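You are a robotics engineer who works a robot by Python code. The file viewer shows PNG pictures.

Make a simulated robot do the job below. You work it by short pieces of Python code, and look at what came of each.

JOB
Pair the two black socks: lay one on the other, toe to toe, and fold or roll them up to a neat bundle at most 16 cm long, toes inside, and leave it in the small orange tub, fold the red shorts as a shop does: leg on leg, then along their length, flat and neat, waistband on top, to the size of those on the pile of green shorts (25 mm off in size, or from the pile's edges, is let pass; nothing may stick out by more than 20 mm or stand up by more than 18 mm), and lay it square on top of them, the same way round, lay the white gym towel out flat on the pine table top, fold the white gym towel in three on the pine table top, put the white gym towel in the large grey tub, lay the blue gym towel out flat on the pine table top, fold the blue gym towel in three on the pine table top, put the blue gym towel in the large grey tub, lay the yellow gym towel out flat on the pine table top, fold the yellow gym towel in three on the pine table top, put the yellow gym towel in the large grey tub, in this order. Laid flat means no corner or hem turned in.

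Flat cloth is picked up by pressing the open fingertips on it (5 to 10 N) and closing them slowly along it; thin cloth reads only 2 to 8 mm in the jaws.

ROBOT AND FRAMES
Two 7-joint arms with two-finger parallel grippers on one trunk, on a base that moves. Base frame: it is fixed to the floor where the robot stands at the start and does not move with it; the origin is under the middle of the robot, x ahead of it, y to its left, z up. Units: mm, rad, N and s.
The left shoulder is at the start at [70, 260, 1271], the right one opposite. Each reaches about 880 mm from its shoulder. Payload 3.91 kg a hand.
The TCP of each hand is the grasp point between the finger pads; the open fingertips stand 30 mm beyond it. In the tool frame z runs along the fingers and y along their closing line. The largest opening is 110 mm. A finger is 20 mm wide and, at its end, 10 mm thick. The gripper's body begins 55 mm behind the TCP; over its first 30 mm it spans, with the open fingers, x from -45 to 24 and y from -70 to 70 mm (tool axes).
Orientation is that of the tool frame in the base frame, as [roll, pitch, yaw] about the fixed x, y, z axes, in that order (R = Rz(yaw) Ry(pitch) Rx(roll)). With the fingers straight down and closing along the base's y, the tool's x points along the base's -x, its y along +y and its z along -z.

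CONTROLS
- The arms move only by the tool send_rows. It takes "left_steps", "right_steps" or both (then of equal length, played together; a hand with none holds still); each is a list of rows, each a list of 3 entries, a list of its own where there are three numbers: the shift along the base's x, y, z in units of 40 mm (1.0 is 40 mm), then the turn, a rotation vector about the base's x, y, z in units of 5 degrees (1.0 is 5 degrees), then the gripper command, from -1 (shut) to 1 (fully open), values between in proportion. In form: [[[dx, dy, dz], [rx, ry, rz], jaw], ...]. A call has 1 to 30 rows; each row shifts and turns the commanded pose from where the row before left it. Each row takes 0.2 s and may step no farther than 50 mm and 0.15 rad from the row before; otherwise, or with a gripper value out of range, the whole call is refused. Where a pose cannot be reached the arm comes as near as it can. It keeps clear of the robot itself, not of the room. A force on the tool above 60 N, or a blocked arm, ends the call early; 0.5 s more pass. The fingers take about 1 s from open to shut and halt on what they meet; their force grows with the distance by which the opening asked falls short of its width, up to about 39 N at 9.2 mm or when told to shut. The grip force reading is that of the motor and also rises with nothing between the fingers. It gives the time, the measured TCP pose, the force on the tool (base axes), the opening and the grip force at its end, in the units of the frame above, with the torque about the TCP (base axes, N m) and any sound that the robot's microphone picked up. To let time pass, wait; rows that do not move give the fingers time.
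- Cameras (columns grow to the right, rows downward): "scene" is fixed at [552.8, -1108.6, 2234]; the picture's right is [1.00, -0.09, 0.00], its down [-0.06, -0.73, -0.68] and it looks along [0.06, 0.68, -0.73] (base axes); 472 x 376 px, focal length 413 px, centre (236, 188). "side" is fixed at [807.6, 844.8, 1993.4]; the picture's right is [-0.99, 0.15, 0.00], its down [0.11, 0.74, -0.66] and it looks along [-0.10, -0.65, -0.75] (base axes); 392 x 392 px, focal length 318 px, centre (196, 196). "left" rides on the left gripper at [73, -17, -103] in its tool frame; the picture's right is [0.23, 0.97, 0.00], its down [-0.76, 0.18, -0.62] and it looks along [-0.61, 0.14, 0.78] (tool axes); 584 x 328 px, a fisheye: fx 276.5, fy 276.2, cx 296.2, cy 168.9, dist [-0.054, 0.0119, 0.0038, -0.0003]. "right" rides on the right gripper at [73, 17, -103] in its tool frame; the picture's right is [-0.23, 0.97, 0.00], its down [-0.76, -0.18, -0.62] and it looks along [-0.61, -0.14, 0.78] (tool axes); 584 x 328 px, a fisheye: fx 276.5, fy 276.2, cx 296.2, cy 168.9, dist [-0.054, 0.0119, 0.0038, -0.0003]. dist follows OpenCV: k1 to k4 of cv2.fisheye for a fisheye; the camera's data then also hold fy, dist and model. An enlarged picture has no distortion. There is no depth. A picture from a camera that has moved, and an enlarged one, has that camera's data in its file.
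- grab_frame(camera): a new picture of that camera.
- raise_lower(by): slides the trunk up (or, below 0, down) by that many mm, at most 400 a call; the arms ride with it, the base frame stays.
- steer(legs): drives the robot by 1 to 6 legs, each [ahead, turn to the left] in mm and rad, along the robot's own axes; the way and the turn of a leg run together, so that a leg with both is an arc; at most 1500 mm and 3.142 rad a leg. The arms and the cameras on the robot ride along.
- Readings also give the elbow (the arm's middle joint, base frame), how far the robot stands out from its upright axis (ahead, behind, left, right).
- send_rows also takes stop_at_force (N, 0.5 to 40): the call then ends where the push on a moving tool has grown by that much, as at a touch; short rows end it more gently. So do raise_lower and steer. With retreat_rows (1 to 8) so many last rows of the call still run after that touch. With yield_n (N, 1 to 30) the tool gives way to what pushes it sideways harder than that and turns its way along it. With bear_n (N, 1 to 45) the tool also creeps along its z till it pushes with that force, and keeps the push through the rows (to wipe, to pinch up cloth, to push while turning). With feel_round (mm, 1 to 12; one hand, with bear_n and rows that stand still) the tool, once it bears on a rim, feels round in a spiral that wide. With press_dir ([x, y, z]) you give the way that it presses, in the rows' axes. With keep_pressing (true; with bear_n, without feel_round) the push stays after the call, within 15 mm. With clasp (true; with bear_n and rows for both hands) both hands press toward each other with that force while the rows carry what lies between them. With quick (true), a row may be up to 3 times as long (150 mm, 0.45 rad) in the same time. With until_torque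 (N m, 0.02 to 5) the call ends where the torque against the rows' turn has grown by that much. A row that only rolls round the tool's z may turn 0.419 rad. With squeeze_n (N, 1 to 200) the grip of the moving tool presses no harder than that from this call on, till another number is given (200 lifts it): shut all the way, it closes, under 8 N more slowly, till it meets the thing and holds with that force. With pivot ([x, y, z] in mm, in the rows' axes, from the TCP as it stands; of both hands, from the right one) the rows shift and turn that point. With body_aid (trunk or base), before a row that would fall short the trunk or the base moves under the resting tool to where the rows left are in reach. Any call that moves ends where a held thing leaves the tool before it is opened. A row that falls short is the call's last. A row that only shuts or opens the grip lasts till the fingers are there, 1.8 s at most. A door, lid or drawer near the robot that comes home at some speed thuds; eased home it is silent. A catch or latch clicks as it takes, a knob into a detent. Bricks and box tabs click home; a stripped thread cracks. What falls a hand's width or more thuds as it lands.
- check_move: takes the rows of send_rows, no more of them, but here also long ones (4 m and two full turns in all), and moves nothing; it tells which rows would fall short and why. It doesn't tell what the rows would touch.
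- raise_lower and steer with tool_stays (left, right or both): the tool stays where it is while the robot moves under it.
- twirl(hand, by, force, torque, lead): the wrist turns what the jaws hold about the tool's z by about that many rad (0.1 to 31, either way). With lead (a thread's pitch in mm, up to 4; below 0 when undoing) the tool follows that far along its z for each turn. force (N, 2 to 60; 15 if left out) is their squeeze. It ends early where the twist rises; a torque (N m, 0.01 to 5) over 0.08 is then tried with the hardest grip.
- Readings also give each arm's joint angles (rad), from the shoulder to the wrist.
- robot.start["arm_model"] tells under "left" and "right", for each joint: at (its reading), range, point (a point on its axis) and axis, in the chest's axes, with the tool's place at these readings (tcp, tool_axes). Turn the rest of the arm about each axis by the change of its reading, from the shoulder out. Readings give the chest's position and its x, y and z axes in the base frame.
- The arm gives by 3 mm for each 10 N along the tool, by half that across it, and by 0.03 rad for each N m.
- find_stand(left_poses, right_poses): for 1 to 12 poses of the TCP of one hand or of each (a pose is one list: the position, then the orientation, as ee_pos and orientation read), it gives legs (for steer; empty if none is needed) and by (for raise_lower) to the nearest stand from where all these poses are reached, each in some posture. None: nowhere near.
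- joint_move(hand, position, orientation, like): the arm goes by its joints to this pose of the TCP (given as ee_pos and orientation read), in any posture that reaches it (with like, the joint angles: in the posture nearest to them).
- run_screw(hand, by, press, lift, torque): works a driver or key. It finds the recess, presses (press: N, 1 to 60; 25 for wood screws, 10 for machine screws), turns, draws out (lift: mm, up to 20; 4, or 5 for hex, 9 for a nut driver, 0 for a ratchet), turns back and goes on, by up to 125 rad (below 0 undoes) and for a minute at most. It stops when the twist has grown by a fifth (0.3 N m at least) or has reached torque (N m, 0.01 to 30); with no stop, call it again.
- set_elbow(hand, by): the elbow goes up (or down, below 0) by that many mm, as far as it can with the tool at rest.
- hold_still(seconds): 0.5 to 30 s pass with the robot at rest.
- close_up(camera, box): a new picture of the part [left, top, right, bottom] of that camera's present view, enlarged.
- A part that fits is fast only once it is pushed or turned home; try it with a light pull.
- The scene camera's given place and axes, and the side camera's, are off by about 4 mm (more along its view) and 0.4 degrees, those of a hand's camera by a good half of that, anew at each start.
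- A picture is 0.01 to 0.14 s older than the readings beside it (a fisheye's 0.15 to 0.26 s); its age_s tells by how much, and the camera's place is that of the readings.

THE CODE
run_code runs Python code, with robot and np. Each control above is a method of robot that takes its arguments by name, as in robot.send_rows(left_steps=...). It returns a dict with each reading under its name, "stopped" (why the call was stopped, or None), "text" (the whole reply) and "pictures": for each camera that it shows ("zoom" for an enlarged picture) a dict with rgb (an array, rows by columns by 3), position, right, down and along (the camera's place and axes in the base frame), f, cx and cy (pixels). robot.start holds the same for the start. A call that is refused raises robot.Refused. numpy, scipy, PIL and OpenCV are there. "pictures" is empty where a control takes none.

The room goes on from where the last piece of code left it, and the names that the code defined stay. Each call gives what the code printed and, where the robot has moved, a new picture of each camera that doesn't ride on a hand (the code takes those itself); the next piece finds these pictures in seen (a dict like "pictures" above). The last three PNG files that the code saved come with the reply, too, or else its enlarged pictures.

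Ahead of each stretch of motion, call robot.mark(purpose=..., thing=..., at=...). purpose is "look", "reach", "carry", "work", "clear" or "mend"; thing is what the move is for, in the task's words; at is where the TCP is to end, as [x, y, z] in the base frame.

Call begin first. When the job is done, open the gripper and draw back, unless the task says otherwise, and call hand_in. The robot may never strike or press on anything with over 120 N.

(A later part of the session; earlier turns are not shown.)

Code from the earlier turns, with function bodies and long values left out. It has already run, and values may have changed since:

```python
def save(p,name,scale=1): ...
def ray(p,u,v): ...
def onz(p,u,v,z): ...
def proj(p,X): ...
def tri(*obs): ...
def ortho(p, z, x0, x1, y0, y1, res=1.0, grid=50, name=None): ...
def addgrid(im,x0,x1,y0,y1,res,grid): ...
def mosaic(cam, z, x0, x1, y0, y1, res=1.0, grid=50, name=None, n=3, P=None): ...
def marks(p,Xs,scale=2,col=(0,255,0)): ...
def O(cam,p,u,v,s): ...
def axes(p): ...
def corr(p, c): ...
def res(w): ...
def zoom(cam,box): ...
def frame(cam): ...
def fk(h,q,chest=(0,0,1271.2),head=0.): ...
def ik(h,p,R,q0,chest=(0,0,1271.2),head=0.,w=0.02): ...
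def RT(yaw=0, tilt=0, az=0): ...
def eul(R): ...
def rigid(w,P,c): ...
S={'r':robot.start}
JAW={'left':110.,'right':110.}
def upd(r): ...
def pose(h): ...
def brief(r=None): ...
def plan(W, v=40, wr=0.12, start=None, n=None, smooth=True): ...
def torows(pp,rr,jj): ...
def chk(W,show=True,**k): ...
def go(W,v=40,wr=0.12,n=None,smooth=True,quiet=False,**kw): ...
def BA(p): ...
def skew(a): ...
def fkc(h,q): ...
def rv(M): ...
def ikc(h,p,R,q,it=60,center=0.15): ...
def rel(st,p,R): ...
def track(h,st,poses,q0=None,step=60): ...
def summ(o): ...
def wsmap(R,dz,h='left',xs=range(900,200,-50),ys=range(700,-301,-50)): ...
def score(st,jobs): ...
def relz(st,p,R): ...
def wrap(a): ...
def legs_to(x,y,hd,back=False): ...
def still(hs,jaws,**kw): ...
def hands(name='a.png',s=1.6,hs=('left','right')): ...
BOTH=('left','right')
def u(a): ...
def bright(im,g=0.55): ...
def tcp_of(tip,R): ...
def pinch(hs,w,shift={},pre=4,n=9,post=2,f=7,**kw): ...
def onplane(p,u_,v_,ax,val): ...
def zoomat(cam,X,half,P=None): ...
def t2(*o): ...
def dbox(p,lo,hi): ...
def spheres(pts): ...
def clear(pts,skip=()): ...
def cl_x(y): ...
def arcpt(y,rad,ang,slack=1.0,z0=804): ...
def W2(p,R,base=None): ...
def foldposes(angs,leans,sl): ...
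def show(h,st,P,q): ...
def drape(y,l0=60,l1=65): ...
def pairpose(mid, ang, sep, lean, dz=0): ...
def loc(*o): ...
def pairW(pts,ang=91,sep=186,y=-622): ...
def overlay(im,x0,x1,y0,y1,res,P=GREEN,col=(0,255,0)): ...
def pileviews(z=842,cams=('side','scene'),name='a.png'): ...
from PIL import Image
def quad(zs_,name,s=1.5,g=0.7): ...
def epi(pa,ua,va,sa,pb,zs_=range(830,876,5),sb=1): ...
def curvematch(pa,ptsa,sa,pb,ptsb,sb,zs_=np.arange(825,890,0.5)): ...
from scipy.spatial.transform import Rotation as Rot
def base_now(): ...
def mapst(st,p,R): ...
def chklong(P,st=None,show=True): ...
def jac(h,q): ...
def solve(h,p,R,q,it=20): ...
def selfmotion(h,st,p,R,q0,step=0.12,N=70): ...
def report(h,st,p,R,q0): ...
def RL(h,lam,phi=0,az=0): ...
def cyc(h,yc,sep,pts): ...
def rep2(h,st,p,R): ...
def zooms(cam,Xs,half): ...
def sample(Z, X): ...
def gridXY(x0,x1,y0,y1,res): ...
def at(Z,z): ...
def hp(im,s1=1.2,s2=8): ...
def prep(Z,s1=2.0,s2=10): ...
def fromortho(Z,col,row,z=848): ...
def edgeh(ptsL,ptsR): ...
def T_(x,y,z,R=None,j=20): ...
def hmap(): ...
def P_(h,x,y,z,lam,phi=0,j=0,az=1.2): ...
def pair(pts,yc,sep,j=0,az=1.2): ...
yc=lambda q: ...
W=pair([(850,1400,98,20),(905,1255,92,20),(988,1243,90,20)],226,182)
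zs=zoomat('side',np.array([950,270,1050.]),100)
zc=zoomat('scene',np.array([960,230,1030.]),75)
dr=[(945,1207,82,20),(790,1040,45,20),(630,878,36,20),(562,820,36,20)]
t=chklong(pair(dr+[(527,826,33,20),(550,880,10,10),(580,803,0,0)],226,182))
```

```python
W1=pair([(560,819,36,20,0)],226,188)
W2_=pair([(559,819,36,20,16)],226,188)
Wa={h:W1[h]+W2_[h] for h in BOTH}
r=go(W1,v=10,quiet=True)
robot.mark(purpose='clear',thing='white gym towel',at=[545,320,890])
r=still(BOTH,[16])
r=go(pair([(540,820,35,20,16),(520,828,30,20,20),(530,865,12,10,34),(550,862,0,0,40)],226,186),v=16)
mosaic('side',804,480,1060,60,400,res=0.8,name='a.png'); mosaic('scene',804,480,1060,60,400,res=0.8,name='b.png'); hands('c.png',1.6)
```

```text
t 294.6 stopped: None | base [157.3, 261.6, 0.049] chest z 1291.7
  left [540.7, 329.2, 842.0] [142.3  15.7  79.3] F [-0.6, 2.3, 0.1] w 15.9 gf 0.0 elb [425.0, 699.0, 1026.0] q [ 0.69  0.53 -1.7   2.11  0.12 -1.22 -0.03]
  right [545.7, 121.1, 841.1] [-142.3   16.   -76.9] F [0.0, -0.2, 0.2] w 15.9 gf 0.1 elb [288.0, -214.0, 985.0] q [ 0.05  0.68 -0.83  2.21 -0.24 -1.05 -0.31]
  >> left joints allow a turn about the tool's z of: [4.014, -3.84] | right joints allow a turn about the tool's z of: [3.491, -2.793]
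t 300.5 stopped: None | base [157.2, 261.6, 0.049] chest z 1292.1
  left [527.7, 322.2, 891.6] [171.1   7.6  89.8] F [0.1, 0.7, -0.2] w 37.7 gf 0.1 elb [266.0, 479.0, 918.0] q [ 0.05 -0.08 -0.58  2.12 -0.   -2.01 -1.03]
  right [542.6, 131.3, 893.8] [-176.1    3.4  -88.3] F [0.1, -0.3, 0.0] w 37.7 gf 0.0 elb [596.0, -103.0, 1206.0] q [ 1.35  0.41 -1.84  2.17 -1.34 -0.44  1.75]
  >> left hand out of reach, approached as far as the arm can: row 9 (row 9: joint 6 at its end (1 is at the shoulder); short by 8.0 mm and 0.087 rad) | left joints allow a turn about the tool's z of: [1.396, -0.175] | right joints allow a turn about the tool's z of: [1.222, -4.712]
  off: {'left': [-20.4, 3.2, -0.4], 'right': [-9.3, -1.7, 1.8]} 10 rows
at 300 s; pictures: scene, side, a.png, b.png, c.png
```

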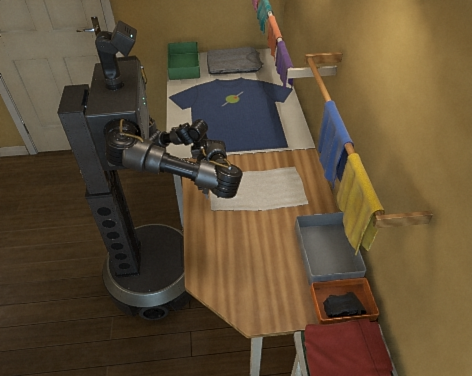

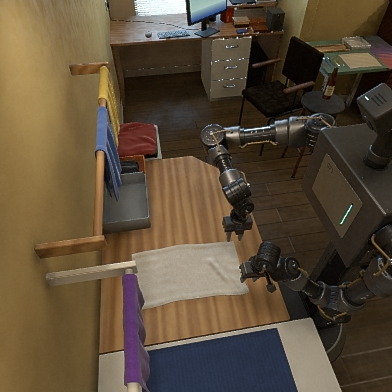

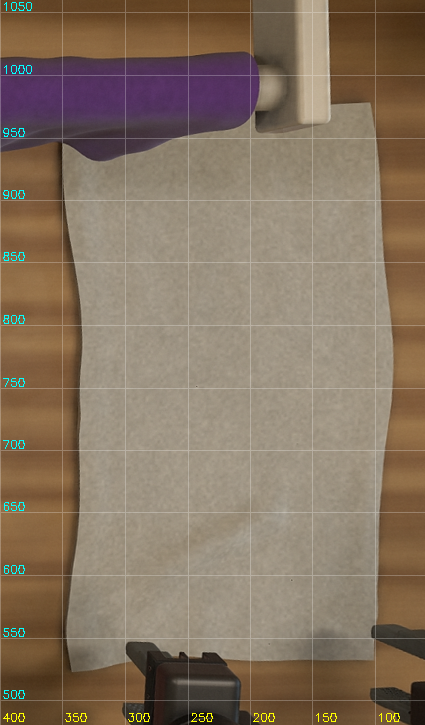

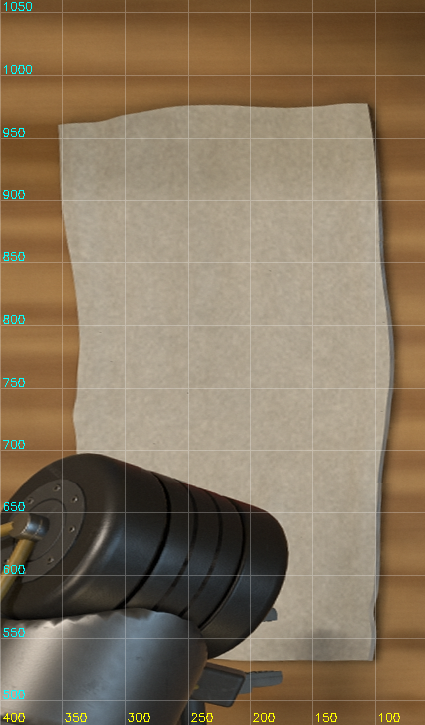

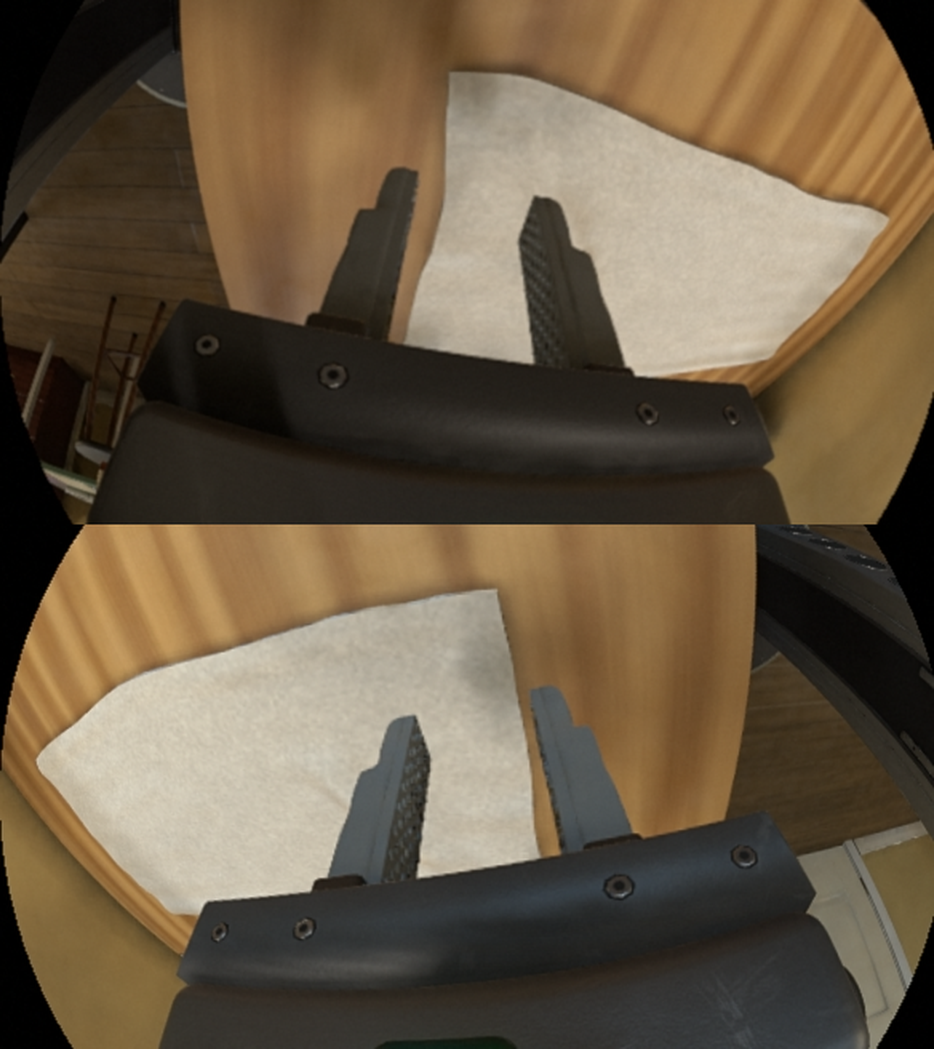

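```python
b=base_now(); q=np.array(S['r']['left_joint angles']); p,R=pose('left')[:2]
sm=selfmotion('left',tuple(b),p,R,q,step=0.1,N=90)
for s in sm[::5]: print(np.round(s[0],2),round(s[1],2),s[2],np.round(s[3][3]))
```

```text
[ 1.06  0.11 -2.1   2.01  2.   -2.25 -1.35] -0.54 5 [ 392.  277. -200.]
[ 0.86  0.2  -1.81  2.04  1.67 -2.17 -1.34] -0.21 5 [ 350.  305. -252.]
[ 0.65  0.23 -1.52  2.07  1.33 -2.1  -1.3 ] -0.09 6 [ 299.  314. -298.]
[ 0.45  0.2  -1.24  2.09  0.97 -2.05 -1.24] -0.05 6 [ 244.  306. -334.]
[ 0.28  0.12 -0.97  2.1   0.61 -2.02 -1.17] -0.02 6 [ 190.  282. -359.]
[ 0.13  0.01 -0.72  2.11  0.23 -2.01 -1.08] -0.0 6 [ 142.  242. -372.]
[ 0.04 -0.12 -0.53  2.11 -0.08 -2.01 -1.01] 0.0 6 [ 112.  201. -373.]
[-0.03 -0.29 -0.3   2.1  -0.47 -2.02 -0.93] -0.01 6 [  88.  142. -360.]
[-0.06 -0.49 -0.06  2.09 -0.86 -2.04 -0.84] -0.09 2 [  81.   81. -335.]
[-0.03 -0.68  0.2   2.07 -1.22 -2.09 -0.78] -0.28 2 [  91.   26. -298.]
[ 0.07 -0.86  0.5   2.05 -1.55 -2.14 -0.73] -0.46 2 [ 116.  -17. -255.]
at 300 s; pictures: none, as the robot has not moved
```

```python
def toW(b,p): return Rot.from_euler('z',b[2]).as_matrix()@p+[b[0],b[1],b[3]]
pt,Rt,_=P_('left',540,316,870,0,0)
pr,Rr=rel(tuple(b),pt,Rt)
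q1,e,_,_=solve('left',pr,Rr,np.array([1.5,0.25,-2.05,2.15,-1.1,-0.3,1.8]),50); print(np.round(q1,2),e)
for t in np.linspace(0,1,11):
    pp,RR,PP,_=fkc('left',q+(q1-q)*t)
    tip=toW(b,pp+30*RR[:,2]); cam=toW(b,pp+RR@[85,-17,-110])
    print(round(t,1),np.round(tip),np.round(RR[:,2],2),'cam',np.round(cam),'wr',np.round(toW(b,PP[5])),'elb',np.round(toW(b,PP[3])))
```

```text
[ 1.53  0.02 -2.02  1.91 -1.16 -0.19  1.84] 0.00019865268286061902
0.0 [529. 321. 862.] [ 0.15 -0.14 -0.98] cam [490. 423. 985.] wr [ 495.  350. 1078.] elb [262. 480. 918.]
0.1 [588. 263. 914.] [ 0.41 -0.22 -0.89] cam [ 515.  373. 1013.] wr [ 496.  308. 1109.] elb [314. 483. 928.]
0.2 [617. 198. 970.] [ 0.57 -0.37 -0.73] cam [ 530.  322. 1033.] wr [ 487.  272. 1131.] elb [363. 486. 945.]
0.3 [ 615.  134. 1014.] [ 0.62 -0.53 -0.58] cam [ 534.  274. 1046.] wr [ 474.  244. 1143.] elb [410. 489. 969.]
0.4 [ 588.   80. 1037.] [ 0.55 -0.69 -0.48] cam [ 528.  233. 1047.] wr [ 460.  225. 1143.] elb [452. 493. 998.]
0.5 [ 548.   47. 1032.] [ 0.41 -0.79 -0.46] cam [ 515.  208. 1035.] wr [ 451.  216. 1134.] elb [ 490.  497. 1033.]
0.6 [ 511.   42. 1001.] [ 0.24 -0.81 -0.54] cam [ 502.  206. 1014.] wr [ 450.  217. 1119.] elb [ 523.  501. 1072.]
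0.7 [489.  69. 954.] [ 0.1  -0.73 -0.68] cam [495. 230. 991.] wr [ 458.  229. 1103.] elb [ 550.  506. 1115.]
0.8 [487. 128. 906.] [ 0.02 -0.55 -0.83] cam [498. 277. 977.] wr [ 477.  250. 1090.] elb [ 571.  511. 1162.]
0.9 [507. 214. 874.] [-0.01 -0.3  -0.95] cam [508. 338. 982.] wr [ 506.  279. 1084.] elb [ 585.  517. 1212.]
1.0 [540. 316. 870.] [-0. -0. -1.] cam [ 521.  401. 1010.] wr [ 540.  316. 1090.] elb [ 593.  522. 1263.]
at 300 s; pictures: none, as the robot has not moved
```

```python
fin=[P_('left',540,316,850,0,0),P_('left',540,316,803,0,0),P_('left',520,316,980,0,0),P_('left',680,316,830,-25,0)]
for via in ([(560,320,870,10,25),(560,320,870,0,20)],[(560,320,870,20,30),(560,320,870,5,30)],[(600,320,880,15,30),(580,320,870,0,25)],[(560,320,870,25,25),(560,320,870,15,20)],[(540,320,865,5,35)]):
    print(via); chklong({'left':[P_('left',*v) for v in via]+fin})
for v in [(540,320,865,10,20),(540,320,865,5,25),(540,320,865,15,25),(540,320,865,0,30)]:
    p_,R_,_=P_('left',*v); print(v,report('left',tuple(b),p_,R_,[0.1,0.2,-0.6,2.1,0,-1.3,-0.8]))
```

```text
[(560, 320, 870, 10, 25), (560, 320, 870, 0, 20)]
left hand would fall short: row 1, 2, 3, 5, 6 (row 1: the arm would meet the robot's body; short by 19.0 mm and 0.192 rad; another posture of the arm reaches the last pose; with body_aid the robot looks for a place from which the rows are in reach)
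[(560, 320, 870, 20, 30), (560, 320, 870, 5, 30)]
left hand would fall short: row 2, 3, 5, 6 (row 2: joint 6 at its end (1 is at the shoulder); short by 2.0 mm and 0.052 rad; another posture of the arm reaches the last pose; with body_aid the robot looks for a place from which the rows are in reach)
[(600, 320, 880, 15, 30), (580, 320, 870, 0, 25)]
left hand would fall short: row 1, 2, 3, 5, 6 (row 1: the arm would meet the robot's body; short by 45.0 mm and 0.279 rad; another posture of the arm reaches the last pose; with body_aid the robot looks for a place from which the rows are in reach)
[(560, 320, 870, 25, 25), (560, 320, 870, 15, 20)]
left hand would fall short: row 1, 3, 5, 6 (row 1: the arm would meet the robot's body; short by 8.0 mm and 0.14 rad; another posture of the arm reaches the last pose; with body_aid the robot looks for a place from which the rows are in reach)
[(540, 320, 865, 5, 35)]
left hand would fall short: row 1, 2, 4, 5 (row 1: the arm would meet the robot's body; short by 13.0 mm and 0.349 rad; another posture of the arm reaches the last pose; with body_aid the robot looks for a place from which the rows are in reach)
(540, 320, 865, 10, 20) q3 -1.01..-0.19 elbz -375..-354 best m 0.09 q [-0.08 -0.31 -0.25  2.15 -0.01 -1.91 -1.42] wr_y 101..120
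(540, 320, 865, 5, 25) none
(540, 320, 865, 15, 25) q3 -1.03..-0.21 elbz -376..-353 best m 0.18 q [-0.08 -0.18 -0.43  2.18  0.53 -1.83 -1.76] wr_y 103..119
(540, 320, 865, 0, 30) none
at 300 s; pictures: scene, side
```

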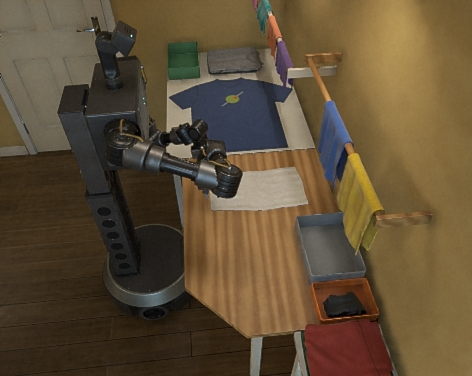

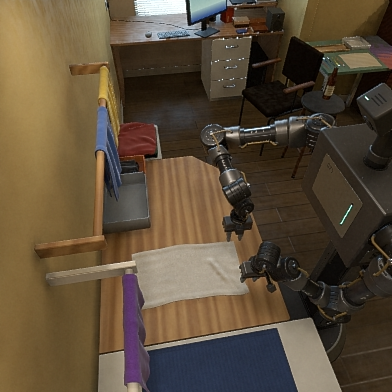

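```python
for v in [(560,320,865,30,20),(570,320,865,35,20),(570,320,865,40,15)]:
    p_,R_,_=P_('left',*v); print(v,report('left',tuple(b),p_,R_,[0.1,0.2,-0.6,2.1,0,-1.3,-0.8]))
    chklong({'left':[P_('left',*v)]})
    chklong({'left':[P_('left',545,320,865,28,8),P_('left',*v)]})
```

```text
(560, 320, 865, 30, 20) q3 -1.14..-0.07 elbz -379..-350 best m 0.32 q [ 0.1   0.14 -0.97  2.19  1.12 -1.52 -1.81] wr_y 96..149
every row is in reach
every row is in reach
(570, 320, 865, 35, 20) q3 -0.51..-2.53 elbz -378..-25 best m 0.33 q [ 0.62  0.43 -1.18  2.18 -1.13 -1.25  0.81] wr_y 56..193
every row is in reach
every row is in reach
(570, 320, 865, 40, 15) q3 -2.29..-1.07 elbz -314..-217 best m 0.34 q [ 0.57  0.38 -1.19  2.18 -1.09 -1.44  0.73] wr_y 146..175
every row is in reach
every row is in reach
at 300 s; pictures: scene, side
```

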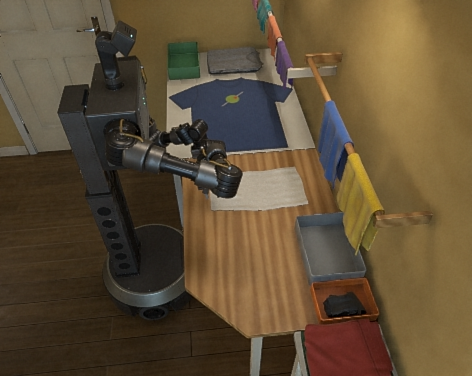

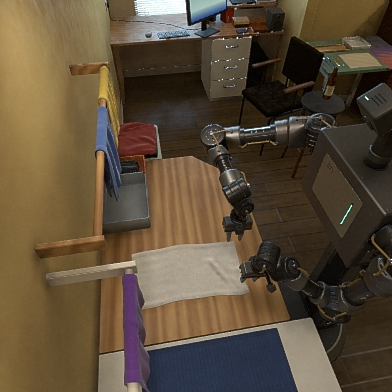

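```python
robot.mark(purpose='mend',thing='left elbow posture, for the white gym towel',at=[560,333,886])
r=go({'left':[P_('left',575,320,865,38,26,40)]},v=20)
r=robot.set_elbow(hand='left',by=300); upd(r); brief()
chklong({'left':fin})
```

```text
t 302.0 stopped: None | base [157.3, 261.6, 0.049] chest z 1292.1
  left [548.0, 330.0, 888.6] [150.3  17.   80.5] F [-0.5, 2.1, 0.1] w 40.8 gf 0.1 elb [185.0, 452.0, 921.0] q [-0.18 -0.16 -0.39  2.21  0.08 -1.54 -1.47]
  right [542.4, 131.7, 893.9] [-176.1    3.4  -88.3] F [0.0, -0.6, -0.2] w 37.7 gf 0.1 elb [596.0, -103.0, 1205.0] q [ 1.35  0.41 -1.84  2.17 -1.34 -0.44  1.75]
  >> left hand out of reach, approached as far as the arm can: row 4 (row 4: the arm would meet the robot's body; short by 5.0 mm and 0.087 rad) | left joints allow a turn about the tool's z of: [0.0, -4.712]
  off: {'left': [-10.1, -2.8, 2.4]} 5 rows
t 303.8 stopped: None | base [157.3, 261.6, 0.049] chest z 1291.1
  left [548.5, 329.7, 888.4] [150.2  17.   80.5] F [-0.7, 2.3, 0.2] w 40.8 gf 0.0 elb [335.0, 584.0, 935.0] q [ 0.3   0.22 -1.22  2.18  1.45 -1.6  -1.85]
  right [542.8, 131.8, 893.7] [-176.1    3.4  -88.3] F [0.2, -0.1, 0.0] w 37.7 gf 0.0 elb [596.0, -103.0, 1205.0] q [ 1.35  0.41 -1.83  2.17 -1.34 -0.44  1.75]
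  >> left hand out of reach, approached as far as the arm can: row 1
left hand would fall short: row 1, 3, 4 (row 1: joint 6 at its end (1 is at the shoulder); short by 6.0 mm and 0.209 rad; the last pose is in reach with the trunk moved by -50.0 mm; with body_aid the robot looks for a place from which the rows are in reach)
at 304 s; pictures: scene, side
```

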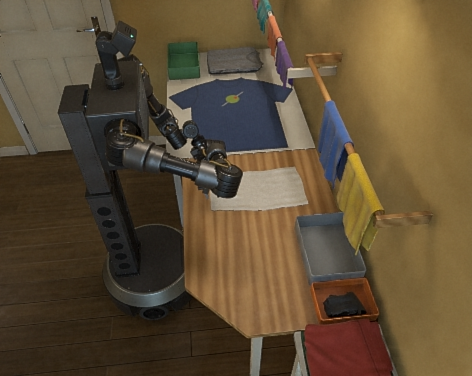

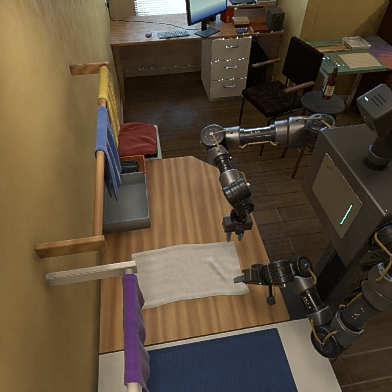

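```python
b=base_now(); q=np.array(S['r']['left_joint angles'])
def simj(q,q1,n=8):
    for t in np.linspace(0,1,n+1):
        pp,RR,PP,_=fkc('left',q+(q1-q)*t)
        tip=toW(b,pp+30*RR[:,2]); cam=toW(b,pp+RR@[85,-17,-110])
        print(round(t,2),np.round(tip),np.round(RR[:,2],2),'cam',np.round(cam),'wr',np.round(toW(b,PP[5])),'elb',np.round(toW(b,PP[3])))
simj(q,q1)
pt2,Rt2,_=P_('left',570,330,875,25,15)
pr,Rr=rel(tuple(b),pt2,Rt2)
sm=selfmotion('left',tuple(b),pt2,Rt2,[1.2,0.4,-1.8,2.15,-1.1,-0.9,1.3])
for s in sm[::4]: print(np.round(s[0],2),round(s[1],2),s[2],np.round(s[3][3]))
```

```text
0.0 [558. 322. 864.] [ 0.43 -0.35 -0.83] cam [494. 448. 947.] wr [ 459.  395. 1046.] elb [331. 585. 935.]
0.12 [620. 271. 930.] [ 0.64 -0.38 -0.67] cam [530. 398. 986.] wr [ 476.  348. 1078.] elb [383. 577. 955.]
0.25 [641. 199. 998.] [ 0.72 -0.51 -0.46] cam [ 552.  337. 1014.] wr [ 477.  305. 1100.] elb [431. 569. 982.]
0.38 [ 619.  123. 1042.] [ 0.64 -0.7  -0.3 ] cam [ 555.  274. 1027.] wr [ 470.  271. 1109.] elb [ 474.  561. 1017.]
0.5 [ 567.   67. 1044.] [ 0.43 -0.86 -0.27] cam [ 541.  227. 1019.] wr [ 463.  251. 1104.] elb [ 512.  554. 1058.]
0.62 [ 513.   52. 1000.] [ 0.18 -0.89 -0.41] cam [519. 217. 992.] wr [ 464.  246. 1091.] elb [ 544.  546. 1104.]
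0.75 [484.  93. 933.] [-0.   -0.75 -0.66] cam [506. 254. 964.] wr [ 477.  258. 1078.] elb [ 568.  538. 1154.]
0.88 [496. 187. 877.] [-0.06 -0.43 -0.9 ] cam [510. 326. 965.] wr [ 504.  283. 1075.] elb [ 584.  530. 1207.]
1.0 [540. 316. 869.] [-0. -0. -1.] cam [ 521.  401. 1009.] wr [ 540.  316. 1089.] elb [ 593.  522. 1262.]
[ 1.92 -0.6  -3.08  2.2   0.18 -0.84  2.01] -0.51 3 [373.  45.  77.]
[ 1.86 -0.35 -2.83  2.2  -0.14 -0.84  1.93] -0.27 3 [416. 122.  74.]
[ 1.76 -0.12 -2.58  2.19 -0.45 -0.85  1.86] -0.02 3 [442. 200.  44.]
[ 1.61  0.08 -2.32  2.19 -0.76 -0.86  1.79] 0.24 3 [449. 267.  -7.]
[ 1.42  0.22 -2.04  2.18 -1.06 -0.89  1.73] 0.33 4 [439. 315. -71.]
[ 1.26  0.28 -1.81  2.17 -1.28 -0.91  1.69] 0.19 5 [ 421.  336. -121.]
[ 1.04  0.3  -1.5   2.16 -1.56 -0.95  1.66] -0.1 5 [ 390.  344. -187.]
[ 0.82  0.26 -1.2   2.15 -1.86 -0.99  1.64] -0.4 5 [ 351.  330. -245.]
at 304 s; pictures: none, as the robot has not moved
```

```python
def follow(h,b,q,p1,R1,n=12):
    p0,R0,_,_=fkc(h,q); pr,Rr=rel(tuple(b),p1,R1); rv_=Rot.from_matrix(Rr@R0.T).as_rotvec()
    for t in np.linspace(0,1,n+1)[1:]:
        q,e,_,_=solve(h,p0+(pr-p0)*t,Rot.from_rotvec(rv_*t).as_matrix()@R0,q,10)
    return q
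for v in [(590,320,870,45,25),(600,320,875,50,25),(610,320,880,55,20),(600,320,875,45,35)]:
    p_,R_,_=P_('left',*v); qf=follow('left',b,q,p_,R_)
    sm=selfmotion('left',tuple(b),p_,R_,qf,step=0.1,N=90)
    print(v,np.round(qf,2)); 
    print('   ',[(round(s[0][2],1),round(s[0][4],1),round(s[0][5],1),round(s[1],2),int(s[3][3][2])) for s in sm[::7]])
    chklong({'left':[(p_,R_)]+fin[:2]})
```

```text
(590, 320, 870, 45, 25) [ 0.74 -1.11  1.94  2.13 -1.4  -1.31 -2.09]
    [(np.float64(1.9), np.float64(-1.4), np.float64(-1.3), np.float64(-0.71), -151)]
left hand would fall short: row 1, 2 (row 1: joint 5 at its end (1 is at the shoulder); short by 15.0 mm and 0.209 rad; another posture of the arm reaches the last pose; with body_aid the robot looks for a place from which the rows are in reach)
(600, 320, 875, 50, 25) [ 0.35 -1.06  1.43  2.11 -1.42 -1.19 -1.87]
    [(np.float64(1.4), np.float64(-1.4), np.float64(-1.2), np.float64(-0.66), -196)]
left hand would fall short: row 1, 2 (row 1: joint 5 at its end (1 is at the shoulder); short by 22.0 mm and 0.262 rad; another posture of the arm reaches the last pose; with body_aid the robot looks for a place from which the rows are in reach)
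(610, 320, 880, 55, 20) [-0.34 -0.7   0.19  2.12 -0.51 -0.95 -1.92]
    [(np.float64(-2.7), np.float64(2.0), np.float64(-1.2), np.float64(-0.51), -181), (np.float64(-2.3), np.float64(1.5), np.float64(-1.1), np.float64(-0.07), -230), (np.float64(-1.8), np.float64(1.2), np.float64(-1.1), np.float64(0.28), -289), (np.float64(-1.4), np.float64(0.9), np.float64(-1.0), np.float64(0.4), -340), (np.float64(-0.9), np.float64(0.5), np.float64(-1.0), np.float64(0.39), -373), (np.float64(-0.5), np.float64(0.1), np.float64(-0.9), np.float64(0.35), -373), (np.float64(-0.1), np.float64(-0.2), np.float64(-0.9), np.float64(-0.03), -332), (np.float64(0.3), np.float64(-0.6), np.float64(-1.0), np.float64(-0.35), -276)]
left hand would fall short: row 2 (row 2: joint 6 at its end (1 is at the shoulder); short by 8.0 mm and 0.175 rad; another posture of the arm reaches the last pose; with body_aid the robot looks for a place from which the rows are in reach)
(600, 320, 875, 45, 35) [ 0.11 -0.29 -0.27  2.01  2.26 -1.88 -3.83]
    [(np.float64(-0.3), np.float64(2.3), np.float64(-1.9), np.float64(-0.83), -354)]
left hand would fall short: row 1, 2 (row 1: the arm would meet the robot's body; short by 26.0 mm and 0.279 rad; another posture of the arm reaches the last pose; with body_aid the robot looks for a place from which the rows are in reach)
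at 304 s; pictures: scene, side
```

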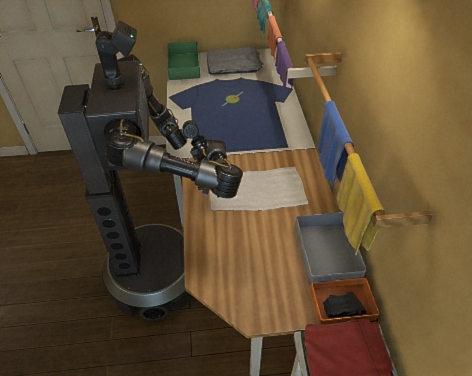

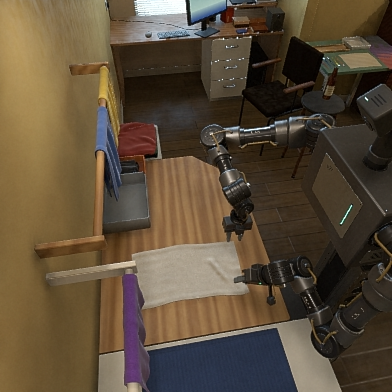

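```python
res=[]
for v in [(560,340,885,35,20),(560,350,890,30,20),(560,350,890,25,20),(560,350,890,30,10),(550,350,890,20,15)]:
    p_,R_,_=P_('left',*v)
    sm=selfmotion('left',tuple(b),p_,R_,[1.3,0.3,-1.9,2.15,-1.0,-0.9,1.4])
    for s in sm[::3]:
        if s[1]<0.15: continue
        tips=[]
        for t in np.linspace(0,1,9):
            pp,RR,PP,_=fkc('left',q+(s[0]-q)*t); tips.append(toW(b,pp+30*RR[:,2]))
        tips=np.array(tips)
        res.append((v,np.round(s[0],2).tolist(),int(s[3][3][2]),int(tips[:,1].min()),int(tips[:,2].min()),int(tips[:,2].max())))
for x in res: print(x)
```

```text
((560, 340, 885, 35, 20), [1.49, 0.21, -2.32, 2.29, -0.61, -1.19, 1.49], -51, 180, 863, 974)
((560, 340, 885, 35, 20), [1.35, 0.32, -2.1, 2.29, -0.84, -1.2, 1.47], -95, 198, 863, 968)
((560, 340, 885, 35, 20), [1.25, 0.37, -1.95, 2.29, -0.98, -1.2, 1.45], -126, 209, 863, 963)
((560, 340, 885, 35, 20), [1.08, 0.41, -1.71, 2.29, -1.2, -1.2, 1.43], -171, 221, 863, 958)
((560, 350, 890, 30, 20), [1.57, 0.23, -2.36, 2.3, -0.54, -1.05, 1.49], -21, 173, 863, 991)
((560, 350, 890, 30, 20), [1.44, 0.34, -2.15, 2.3, -0.77, -1.05, 1.48], -63, 190, 863, 985)
((560, 350, 890, 30, 20), [1.29, 0.41, -1.92, 2.3, -1.0, -1.05, 1.48], -108, 204, 863, 980)
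((560, 350, 890, 30, 20), [1.19, 0.44, -1.77, 2.3, -1.14, -1.06, 1.48], -139, 211, 863, 977)
((560, 350, 890, 25, 20), [1.6, 0.25, -2.34, 2.28, -0.55, -0.91, 1.52], -8, 163, 863, 1004)
((560, 350, 890, 25, 20), [1.47, 0.35, -2.12, 2.28, -0.78, -0.91, 1.5], -52, 180, 863, 998)
((560, 350, 890, 25, 20), [1.32, 0.42, -1.89, 2.28, -1.0, -0.92, 1.49], -98, 194, 863, 993)
((560, 350, 890, 25, 20), [1.21, 0.45, -1.74, 2.28, -1.15, -0.92, 1.48], -129, 202, 863, 989)
((560, 350, 890, 30, 10), [1.66, -0.11, -2.38, 2.28, -1.07, -0.95, 2.26], 9, 91, 863, 1022)
((550, 350, 890, 20, 15), [1.67, 0.13, -2.33, 2.27, -0.72, -0.78, 1.8], 16, 124, 863, 1028)
((550, 350, 890, 20, 15), [1.54, 0.24, -2.13, 2.27, -0.96, -0.79, 1.79], -29, 140, 863, 1020)
((550, 350, 890, 20, 15), [1.39, 0.31, -1.91, 2.27, -1.2, -0.79, 1.77], -78, 154, 863, 1013)
at 304 s; pictures: none, as the robot has not moved
```

```python
p_,R_,_=P_('left',565,370,890,30,20)
try:
    r=robot.joint_move(hand='left',position=p_.tolist(),orientation=Rot.from_matrix(R_).as_euler('xyz').tolist(),like=[1.33,0.42,-1.95,2.3,-0.97,-1.03,1.46]); upd(r); brief()
except robot.Refused as e: print(e)
chklong(pair([(540,850,0,0),(540,803,0,0),(500,1000,0,0),(600,930,-15,0),(665,825,-25,0)],222,186))
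```

```text
t 307.7 stopped: None | base [157.3, 261.6, 0.049] chest z 1291.9
  left [550.5, 380.2, 913.8] [148.4  17.1  80.9] F [-0.5, 1.9, 0.0] w 40.8 gf 0.0 elb [532.0, 701.0, 1173.0] q [ 1.24  0.52 -1.87  2.32 -0.93 -1.04  1.32]
  right [542.3, 131.7, 893.9] [-176.1    3.4  -88.3] F [0.2, -0.2, 0.0] w 37.7 gf 0.2 elb [596.0, -103.0, 1205.0] q [ 1.35  0.41 -1.84  2.17 -1.34 -0.44  1.75]
every row is in reach
at 308 s; pictures: scene, side
```

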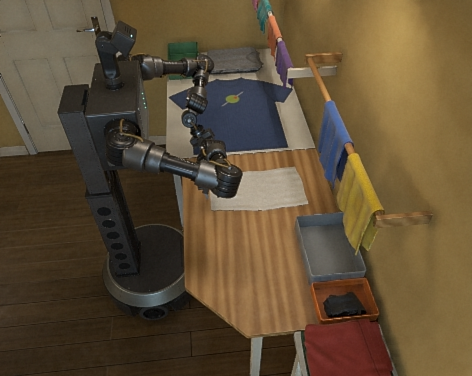

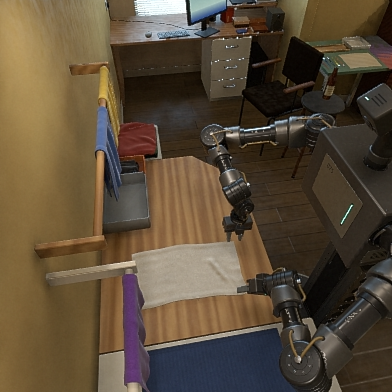

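```python
robot.mark(purpose='reach',thing='white gym towel (near hem)',at=[548,316,835])
W={'left':[P_('left',548,316,838,0,0,32)],'right':[P_('right',555,128,838,0,0,32)]}
r=go(W,v=22)
def handortho(x0,x1,y0,y1,z=805,res=0.4,name='a.png',hs=BOTH,n=2,grid=20):
    ims=[]
    for h in hs:
        yy=(y0[h],y1[h]) if isinstance(y0,dict) else (y0,y1)
        mosaic(h,z,x0,x1,yy[0],yy[1],res=res,grid=grid,name='_t.png',n=n)
        ims.append(Image.open('_t.png').copy())
    W_=sum(i.size[0] for i in ims)+10; im=Image.new('RGB',(W_,ims[0].size[1])); x=0
    for i in ims: im.paste(i,(x,0)); x+=i.size[0]+10
    import os; os.remove('_t.png'); im.save(name)
handortho(490,650,{'left':220,'right':80},{'left':370,'right':230},res=0.25)
```

```text
t 309.6 stopped: None | base [157.3, 261.6, 0.049] chest z 1291.6
  left [548.3, 316.2, 868.5] [179.9   0.   91.1] F [0.0, -0.3, 0.2] w 31.7 gf 0.0 elb [591.0, 530.0, 1218.0] q [ 1.41  0.04 -1.96  1.83 -1.22 -0.26  1.74]
  right [555.0, 128.3, 868.3] [ 1.798e+02  1.000e-01 -8.890e+01] F [0.3, -0.3, 0.0] w 31.7 gf 0.0 elb [601.0, -89.0, 1212.0] q [ 1.38  0.37 -1.94  2.02 -1.24 -0.35  1.65]
  >> left joints allow a turn about the tool's z of: [4.887, -1.222] | right joints allow a turn about the tool's z of: [1.396, -4.712]
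  off: {'left': [0.3, 0.2, 0.5], 'right': [0.0, 0.3, 0.3]} 6 rows
at 310 s; pictures: scene, side, a.png
```

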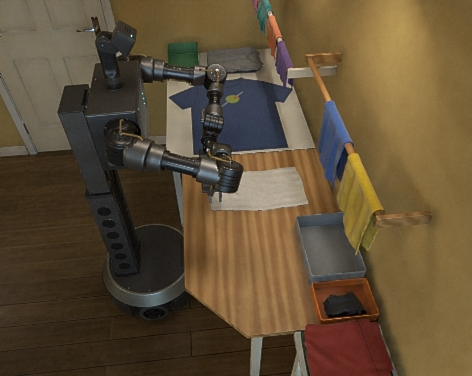

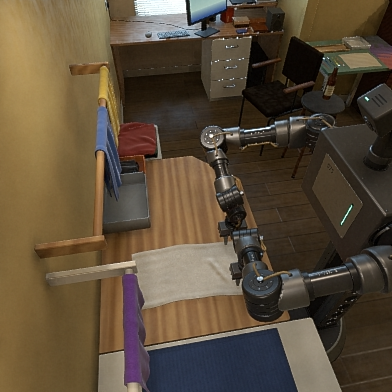

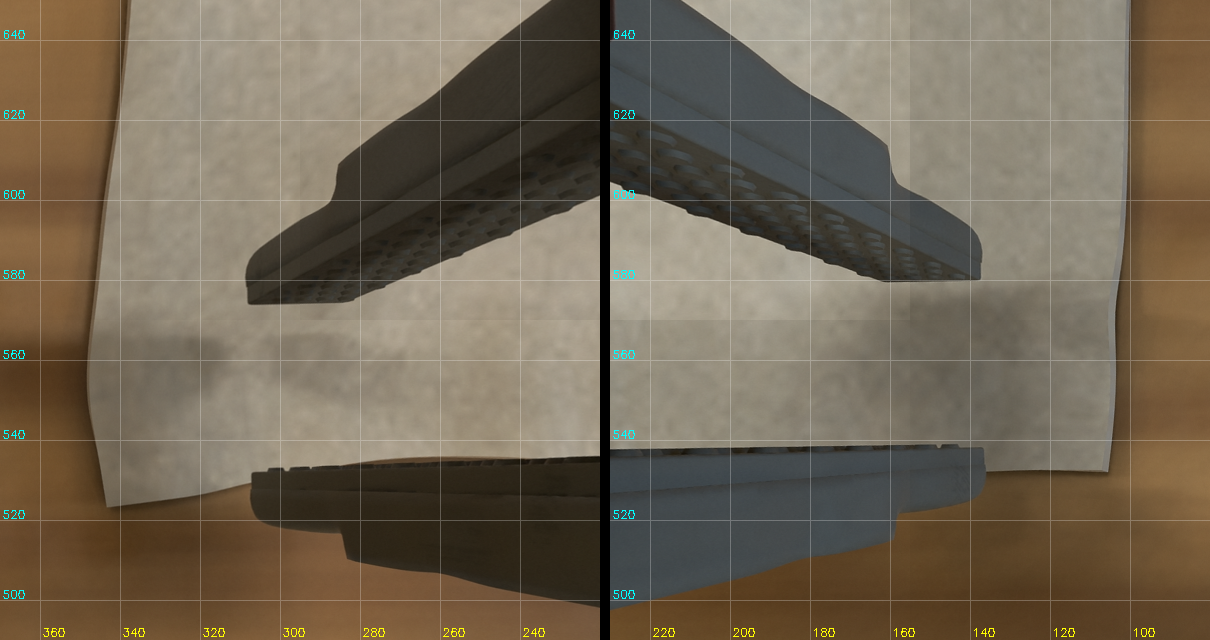

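```python
def jw(w): return float(np.clip(w/55-1,-1,1))
def pinch2(hs,ws,f=6,shift=None):
    kw={}
    for h in hs:
        rows=[]
        for i,w in enumerate(ws):
            d=[0,0,0]
            if shift is not None and i>0: d=(np.array(shift[h],float)*(ws[i-1]-w)/(ws[0]-ws[-1])/40).tolist()
            rows.append([d,[0,0,0],jw(w)])
        kw[h+'_steps']=rows; JAW[h]=ws[-1]
    r=robot.send_rows(bear_n=f,**kw); upd(r); brief(); return r
print(JAW)
W={'left':[P_('left',551,316,806,0,0,32)],'right':[P_('right',555,130,806,0,0,32)]}
r=go(W,v=12)
r=pinch2(BOTH,[32,32,32,27,22,17,0,0])
def tipviews(name='a.png',half=70,g=0.9,s=1.6):
    Z=[]
    for h in BOTH:
        p,R=pose(h)[:2]; Z.append(zoomat(h,p+25*R[:,2],half))
    quad(Z,name,s,g); return Z
Z=tipviews()
```

```text
{'left': np.float64(32.0), 'right': np.float64(32.0)}
t 310.6 stopped: None | base [157.3, 261.6, 0.049] chest z 1291.6
  left [551.2, 315.2, 835.9] [180.    0.   91.1] F [0.1, -0.1, 0.4] w 31.7 gf 0.0 elb [585.0, 528.0, 1194.0] q [ 1.35  0.04 -2.    1.74 -1.18 -0.3   1.66]
  right [555.1, 129.1, 835.5] [-179.9    0.   -88.9] F [0.0, -0.3, 0.3] w 31.7 gf 0.1 elb [595.0, -86.0, 1187.0] q [ 1.31  0.36 -1.96  1.94 -1.2  -0.4   1.58]
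  >> left joints allow a turn about the tool's z of: [4.887, -1.396] | right joints allow a turn about the tool's z of: [1.396, -4.712]
  off: {'left': [0.2, -0.8, -0.1], 'right': [0.1, -0.9, -0.5]} 3 rows
t 317.9 stopped: None | base [157.3, 261.6, 0.049] chest z 1291.6
  left [551.1, 314.9, 834.5] [179.9   0.3  91.4] F [-0.2, -1.2, 6.0] w 3.9 gf 38.5 elb [584.0, 529.0, 1192.0] q [ 1.34  0.04 -1.99  1.74 -1.18 -0.3   1.66]
  right [555.0, 129.6, 833.9] [-179.9    0.3  -88.9] F [0.4, 1.2, 4.7] w 5.5 gf 5.1 elb [594.0, -87.0, 1185.0] q [ 1.31  0.36 -1.96  1.94 -1.19 -0.4   1.57]
  >> left joints allow a turn about the tool's z of: [4.887, -1.396] | right joints allow a turn about the tool's z of: [1.396, -4.712]
at 318 s; pictures: scene, side, a.png
```

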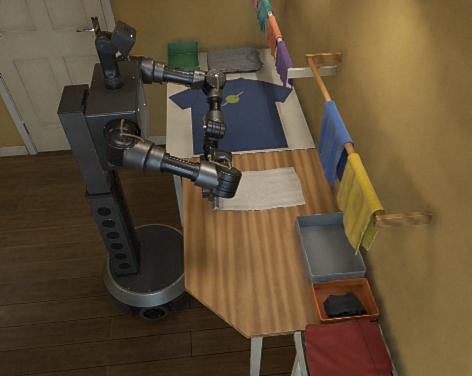

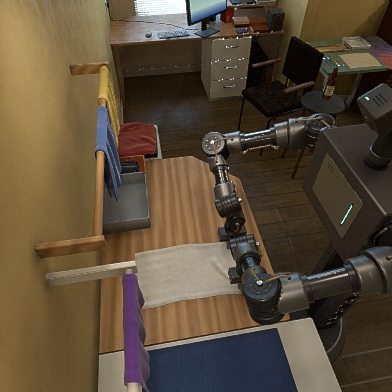

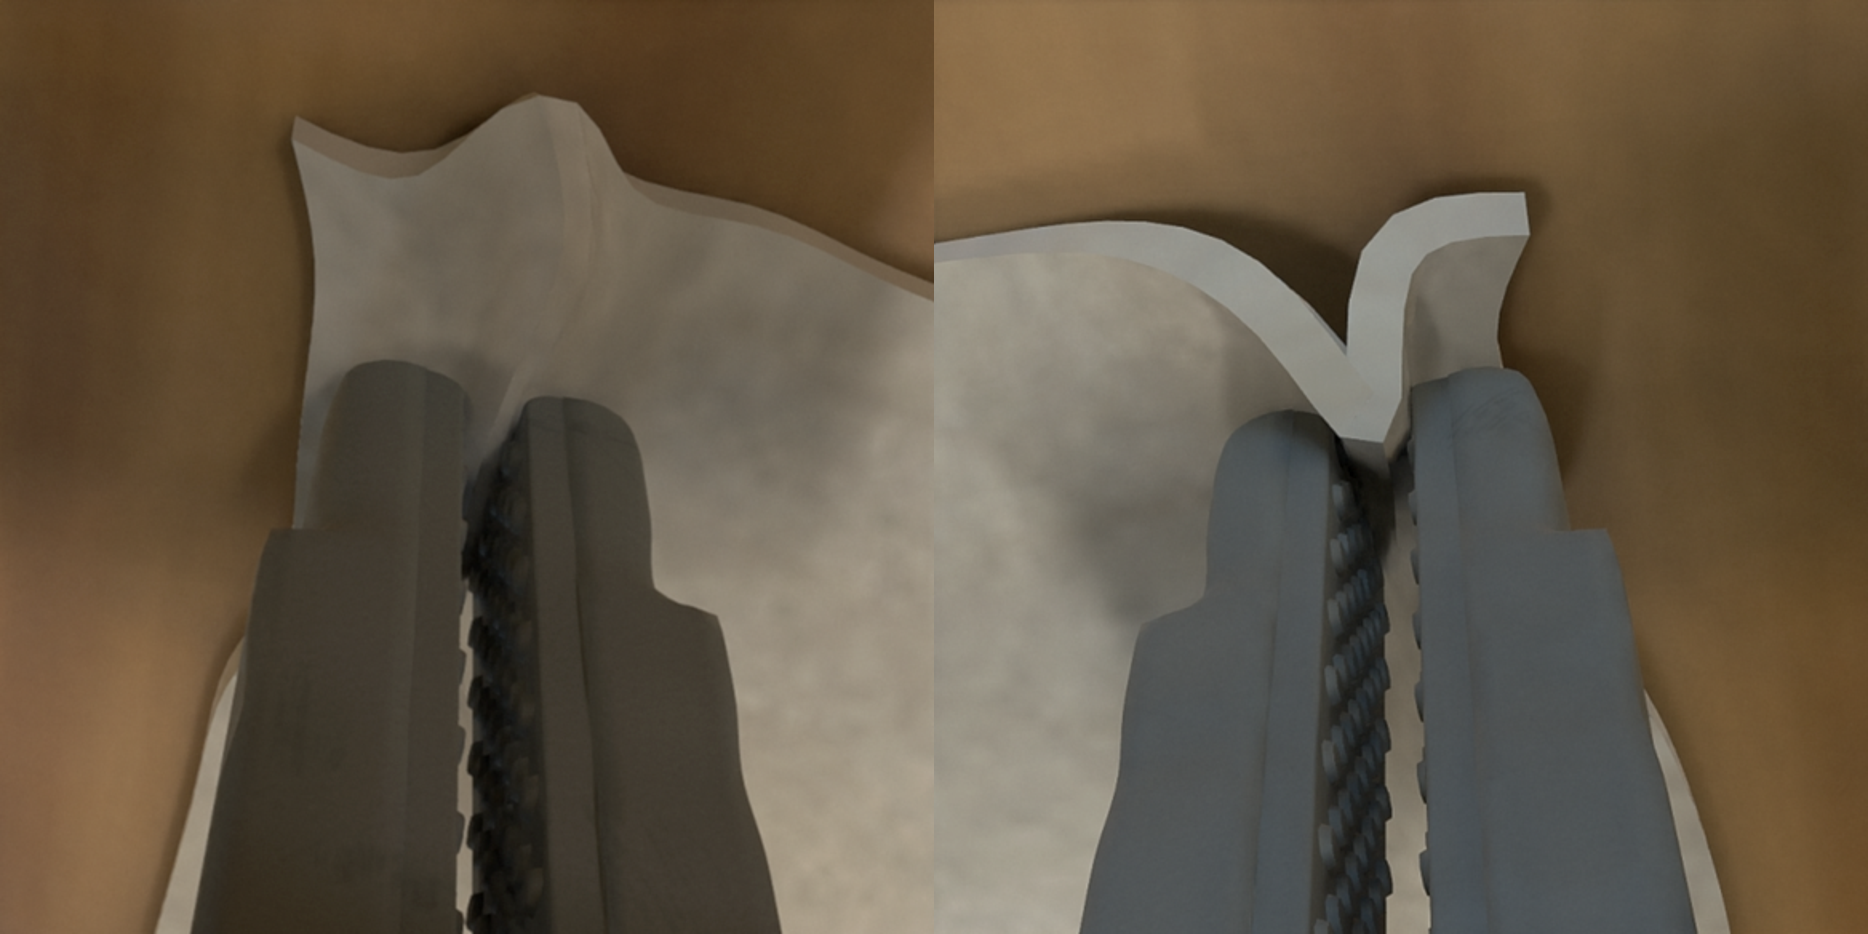

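```python
robot.mark(purpose='work',thing='white gym towel (fold the near third over)',at=[630,316,848])
W=pair([(548,835,0,0),(505,968,0,0)],222.5,186)
t=chklong({h:W[h]+pair([(522,925,0,0),(575,885,-12,0),(615,820,-25,0),(670,822,-25,0)],222.5,186)[h] for h in BOTH})
r=go(W,v=20)
mosaic('side',804,450,1000,60,400,res=0.8,name='a.png'); hands('b.png',1.6)
```

```text
every row is in reach
t 320.1 stopped: None | base [157.2, 261.6, 0.049] chest z 1291.3
  left [502.7, 316.1, 995.7] [-179.8   -0.2   91. ] F [0.0, -1.9, -0.2] w 3.9 gf 37.7 elb [595.0, 517.0, 1339.0] q [ 1.72  0.02 -1.87  2.19 -1.24 -0.04  2.12]
  right [506.2, 129.1, 996.0] [180.   -0.2 -88.4] F [0.0, 1.6, -0.5] w 3.1 gf 38.6 elb [611.0, -57.0, 1355.0] q [ 1.78  0.28 -2.    2.42 -1.18 -0.13  2.09]
  >> left joints allow a turn about the tool's z of: [5.061, -0.873] | right joints allow a turn about the tool's z of: [0.873, -5.061]
  off: {'left': [-0.4, 0.6, -2.3], 'right': [-0.7, -0.4, -2.0]} 9 rows
at 320 s; pictures: scene, side, a.png, b.png
```

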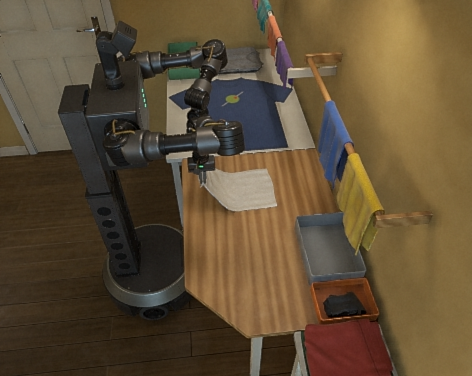

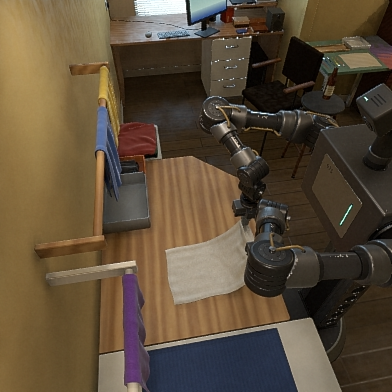

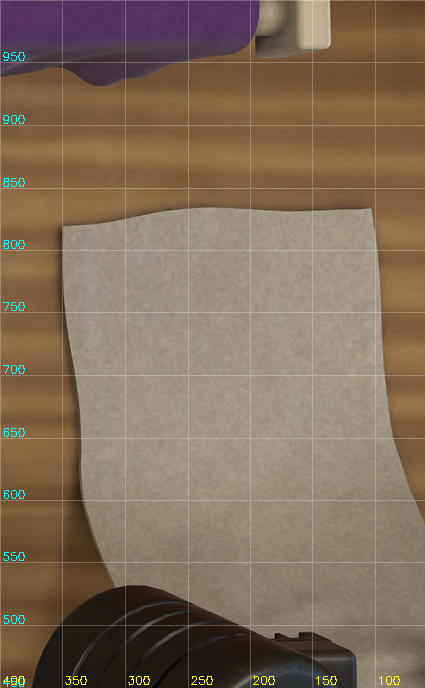

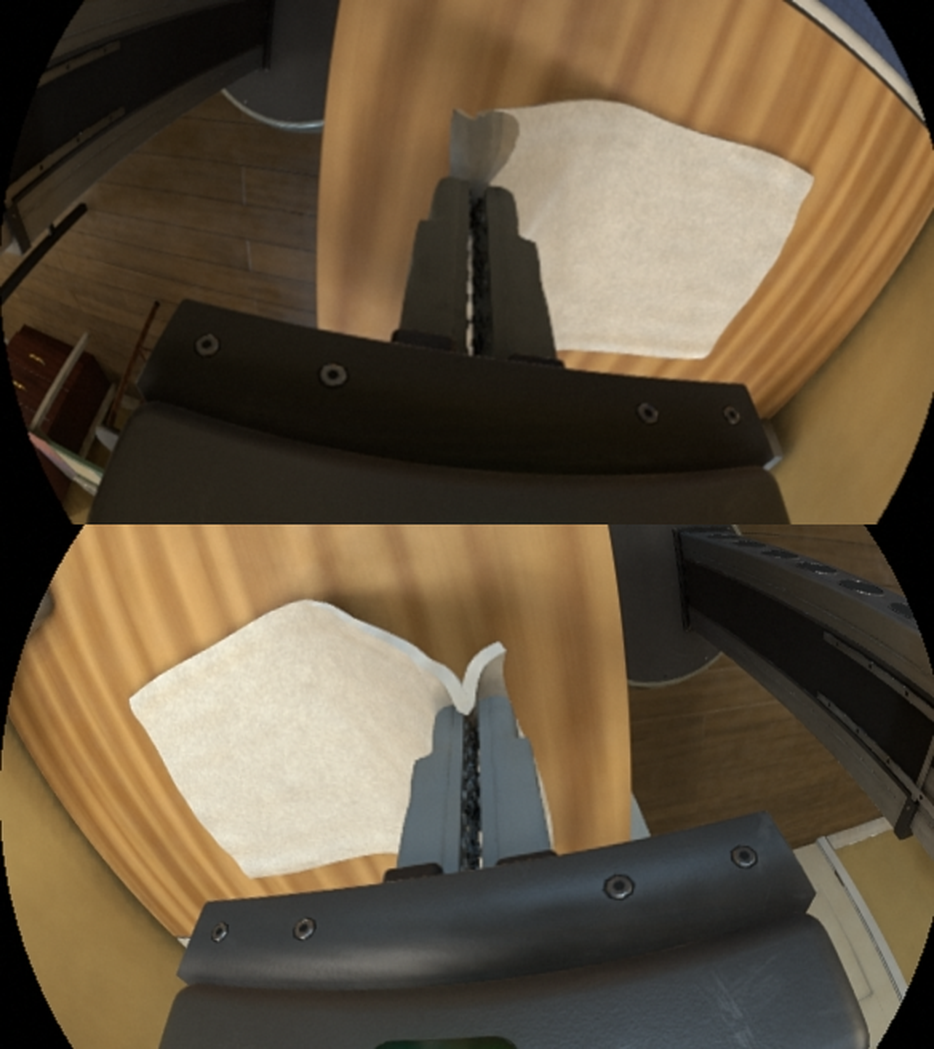

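```python
W=pair([(522,928,0,0),(570,886,-10,0),(608,842,-22,0),(625,821,-25,0)],221.5,186)
r=go(W,v=18)
Z=tipviews('a.png',110)
mosaic('side',808,470,870,60,400,res=0.6,name='b.png')
```

```text
t 323.4 stopped: None | base [157.3, 261.6, 0.049] chest z 1290.5
  left [635.9, 314.7, 847.2] [-155.    -0.2   91.3] F [-0.4, -2.0, 0.3] w 3.6 gf 37.5 elb [584.0, 455.0, 1216.0] q [ 1.42 -0.16 -2.2   0.96 -1.16  0.6   1.14]
  right [640.0, 128.7, 847.5] [155.3   0.2 -89. ] F [0.2, 1.1, 0.5] w 3.1 gf 39.0 elb [616.0, -17.0, 1232.0] q [ 1.46  0.17 -2.18  1.28 -1.1   0.46  1.15]
  >> left joints allow a turn about the tool's z of: [4.363, -2.094] | right joints allow a turn about the tool's z of: [1.92, -4.363]
  off: {'left': [0.2, -0.1, -1.0], 'right': [0.4, -0.1, -0.7]} 13 rows
at 323 s; pictures: scene, side, a.png, b.png
```

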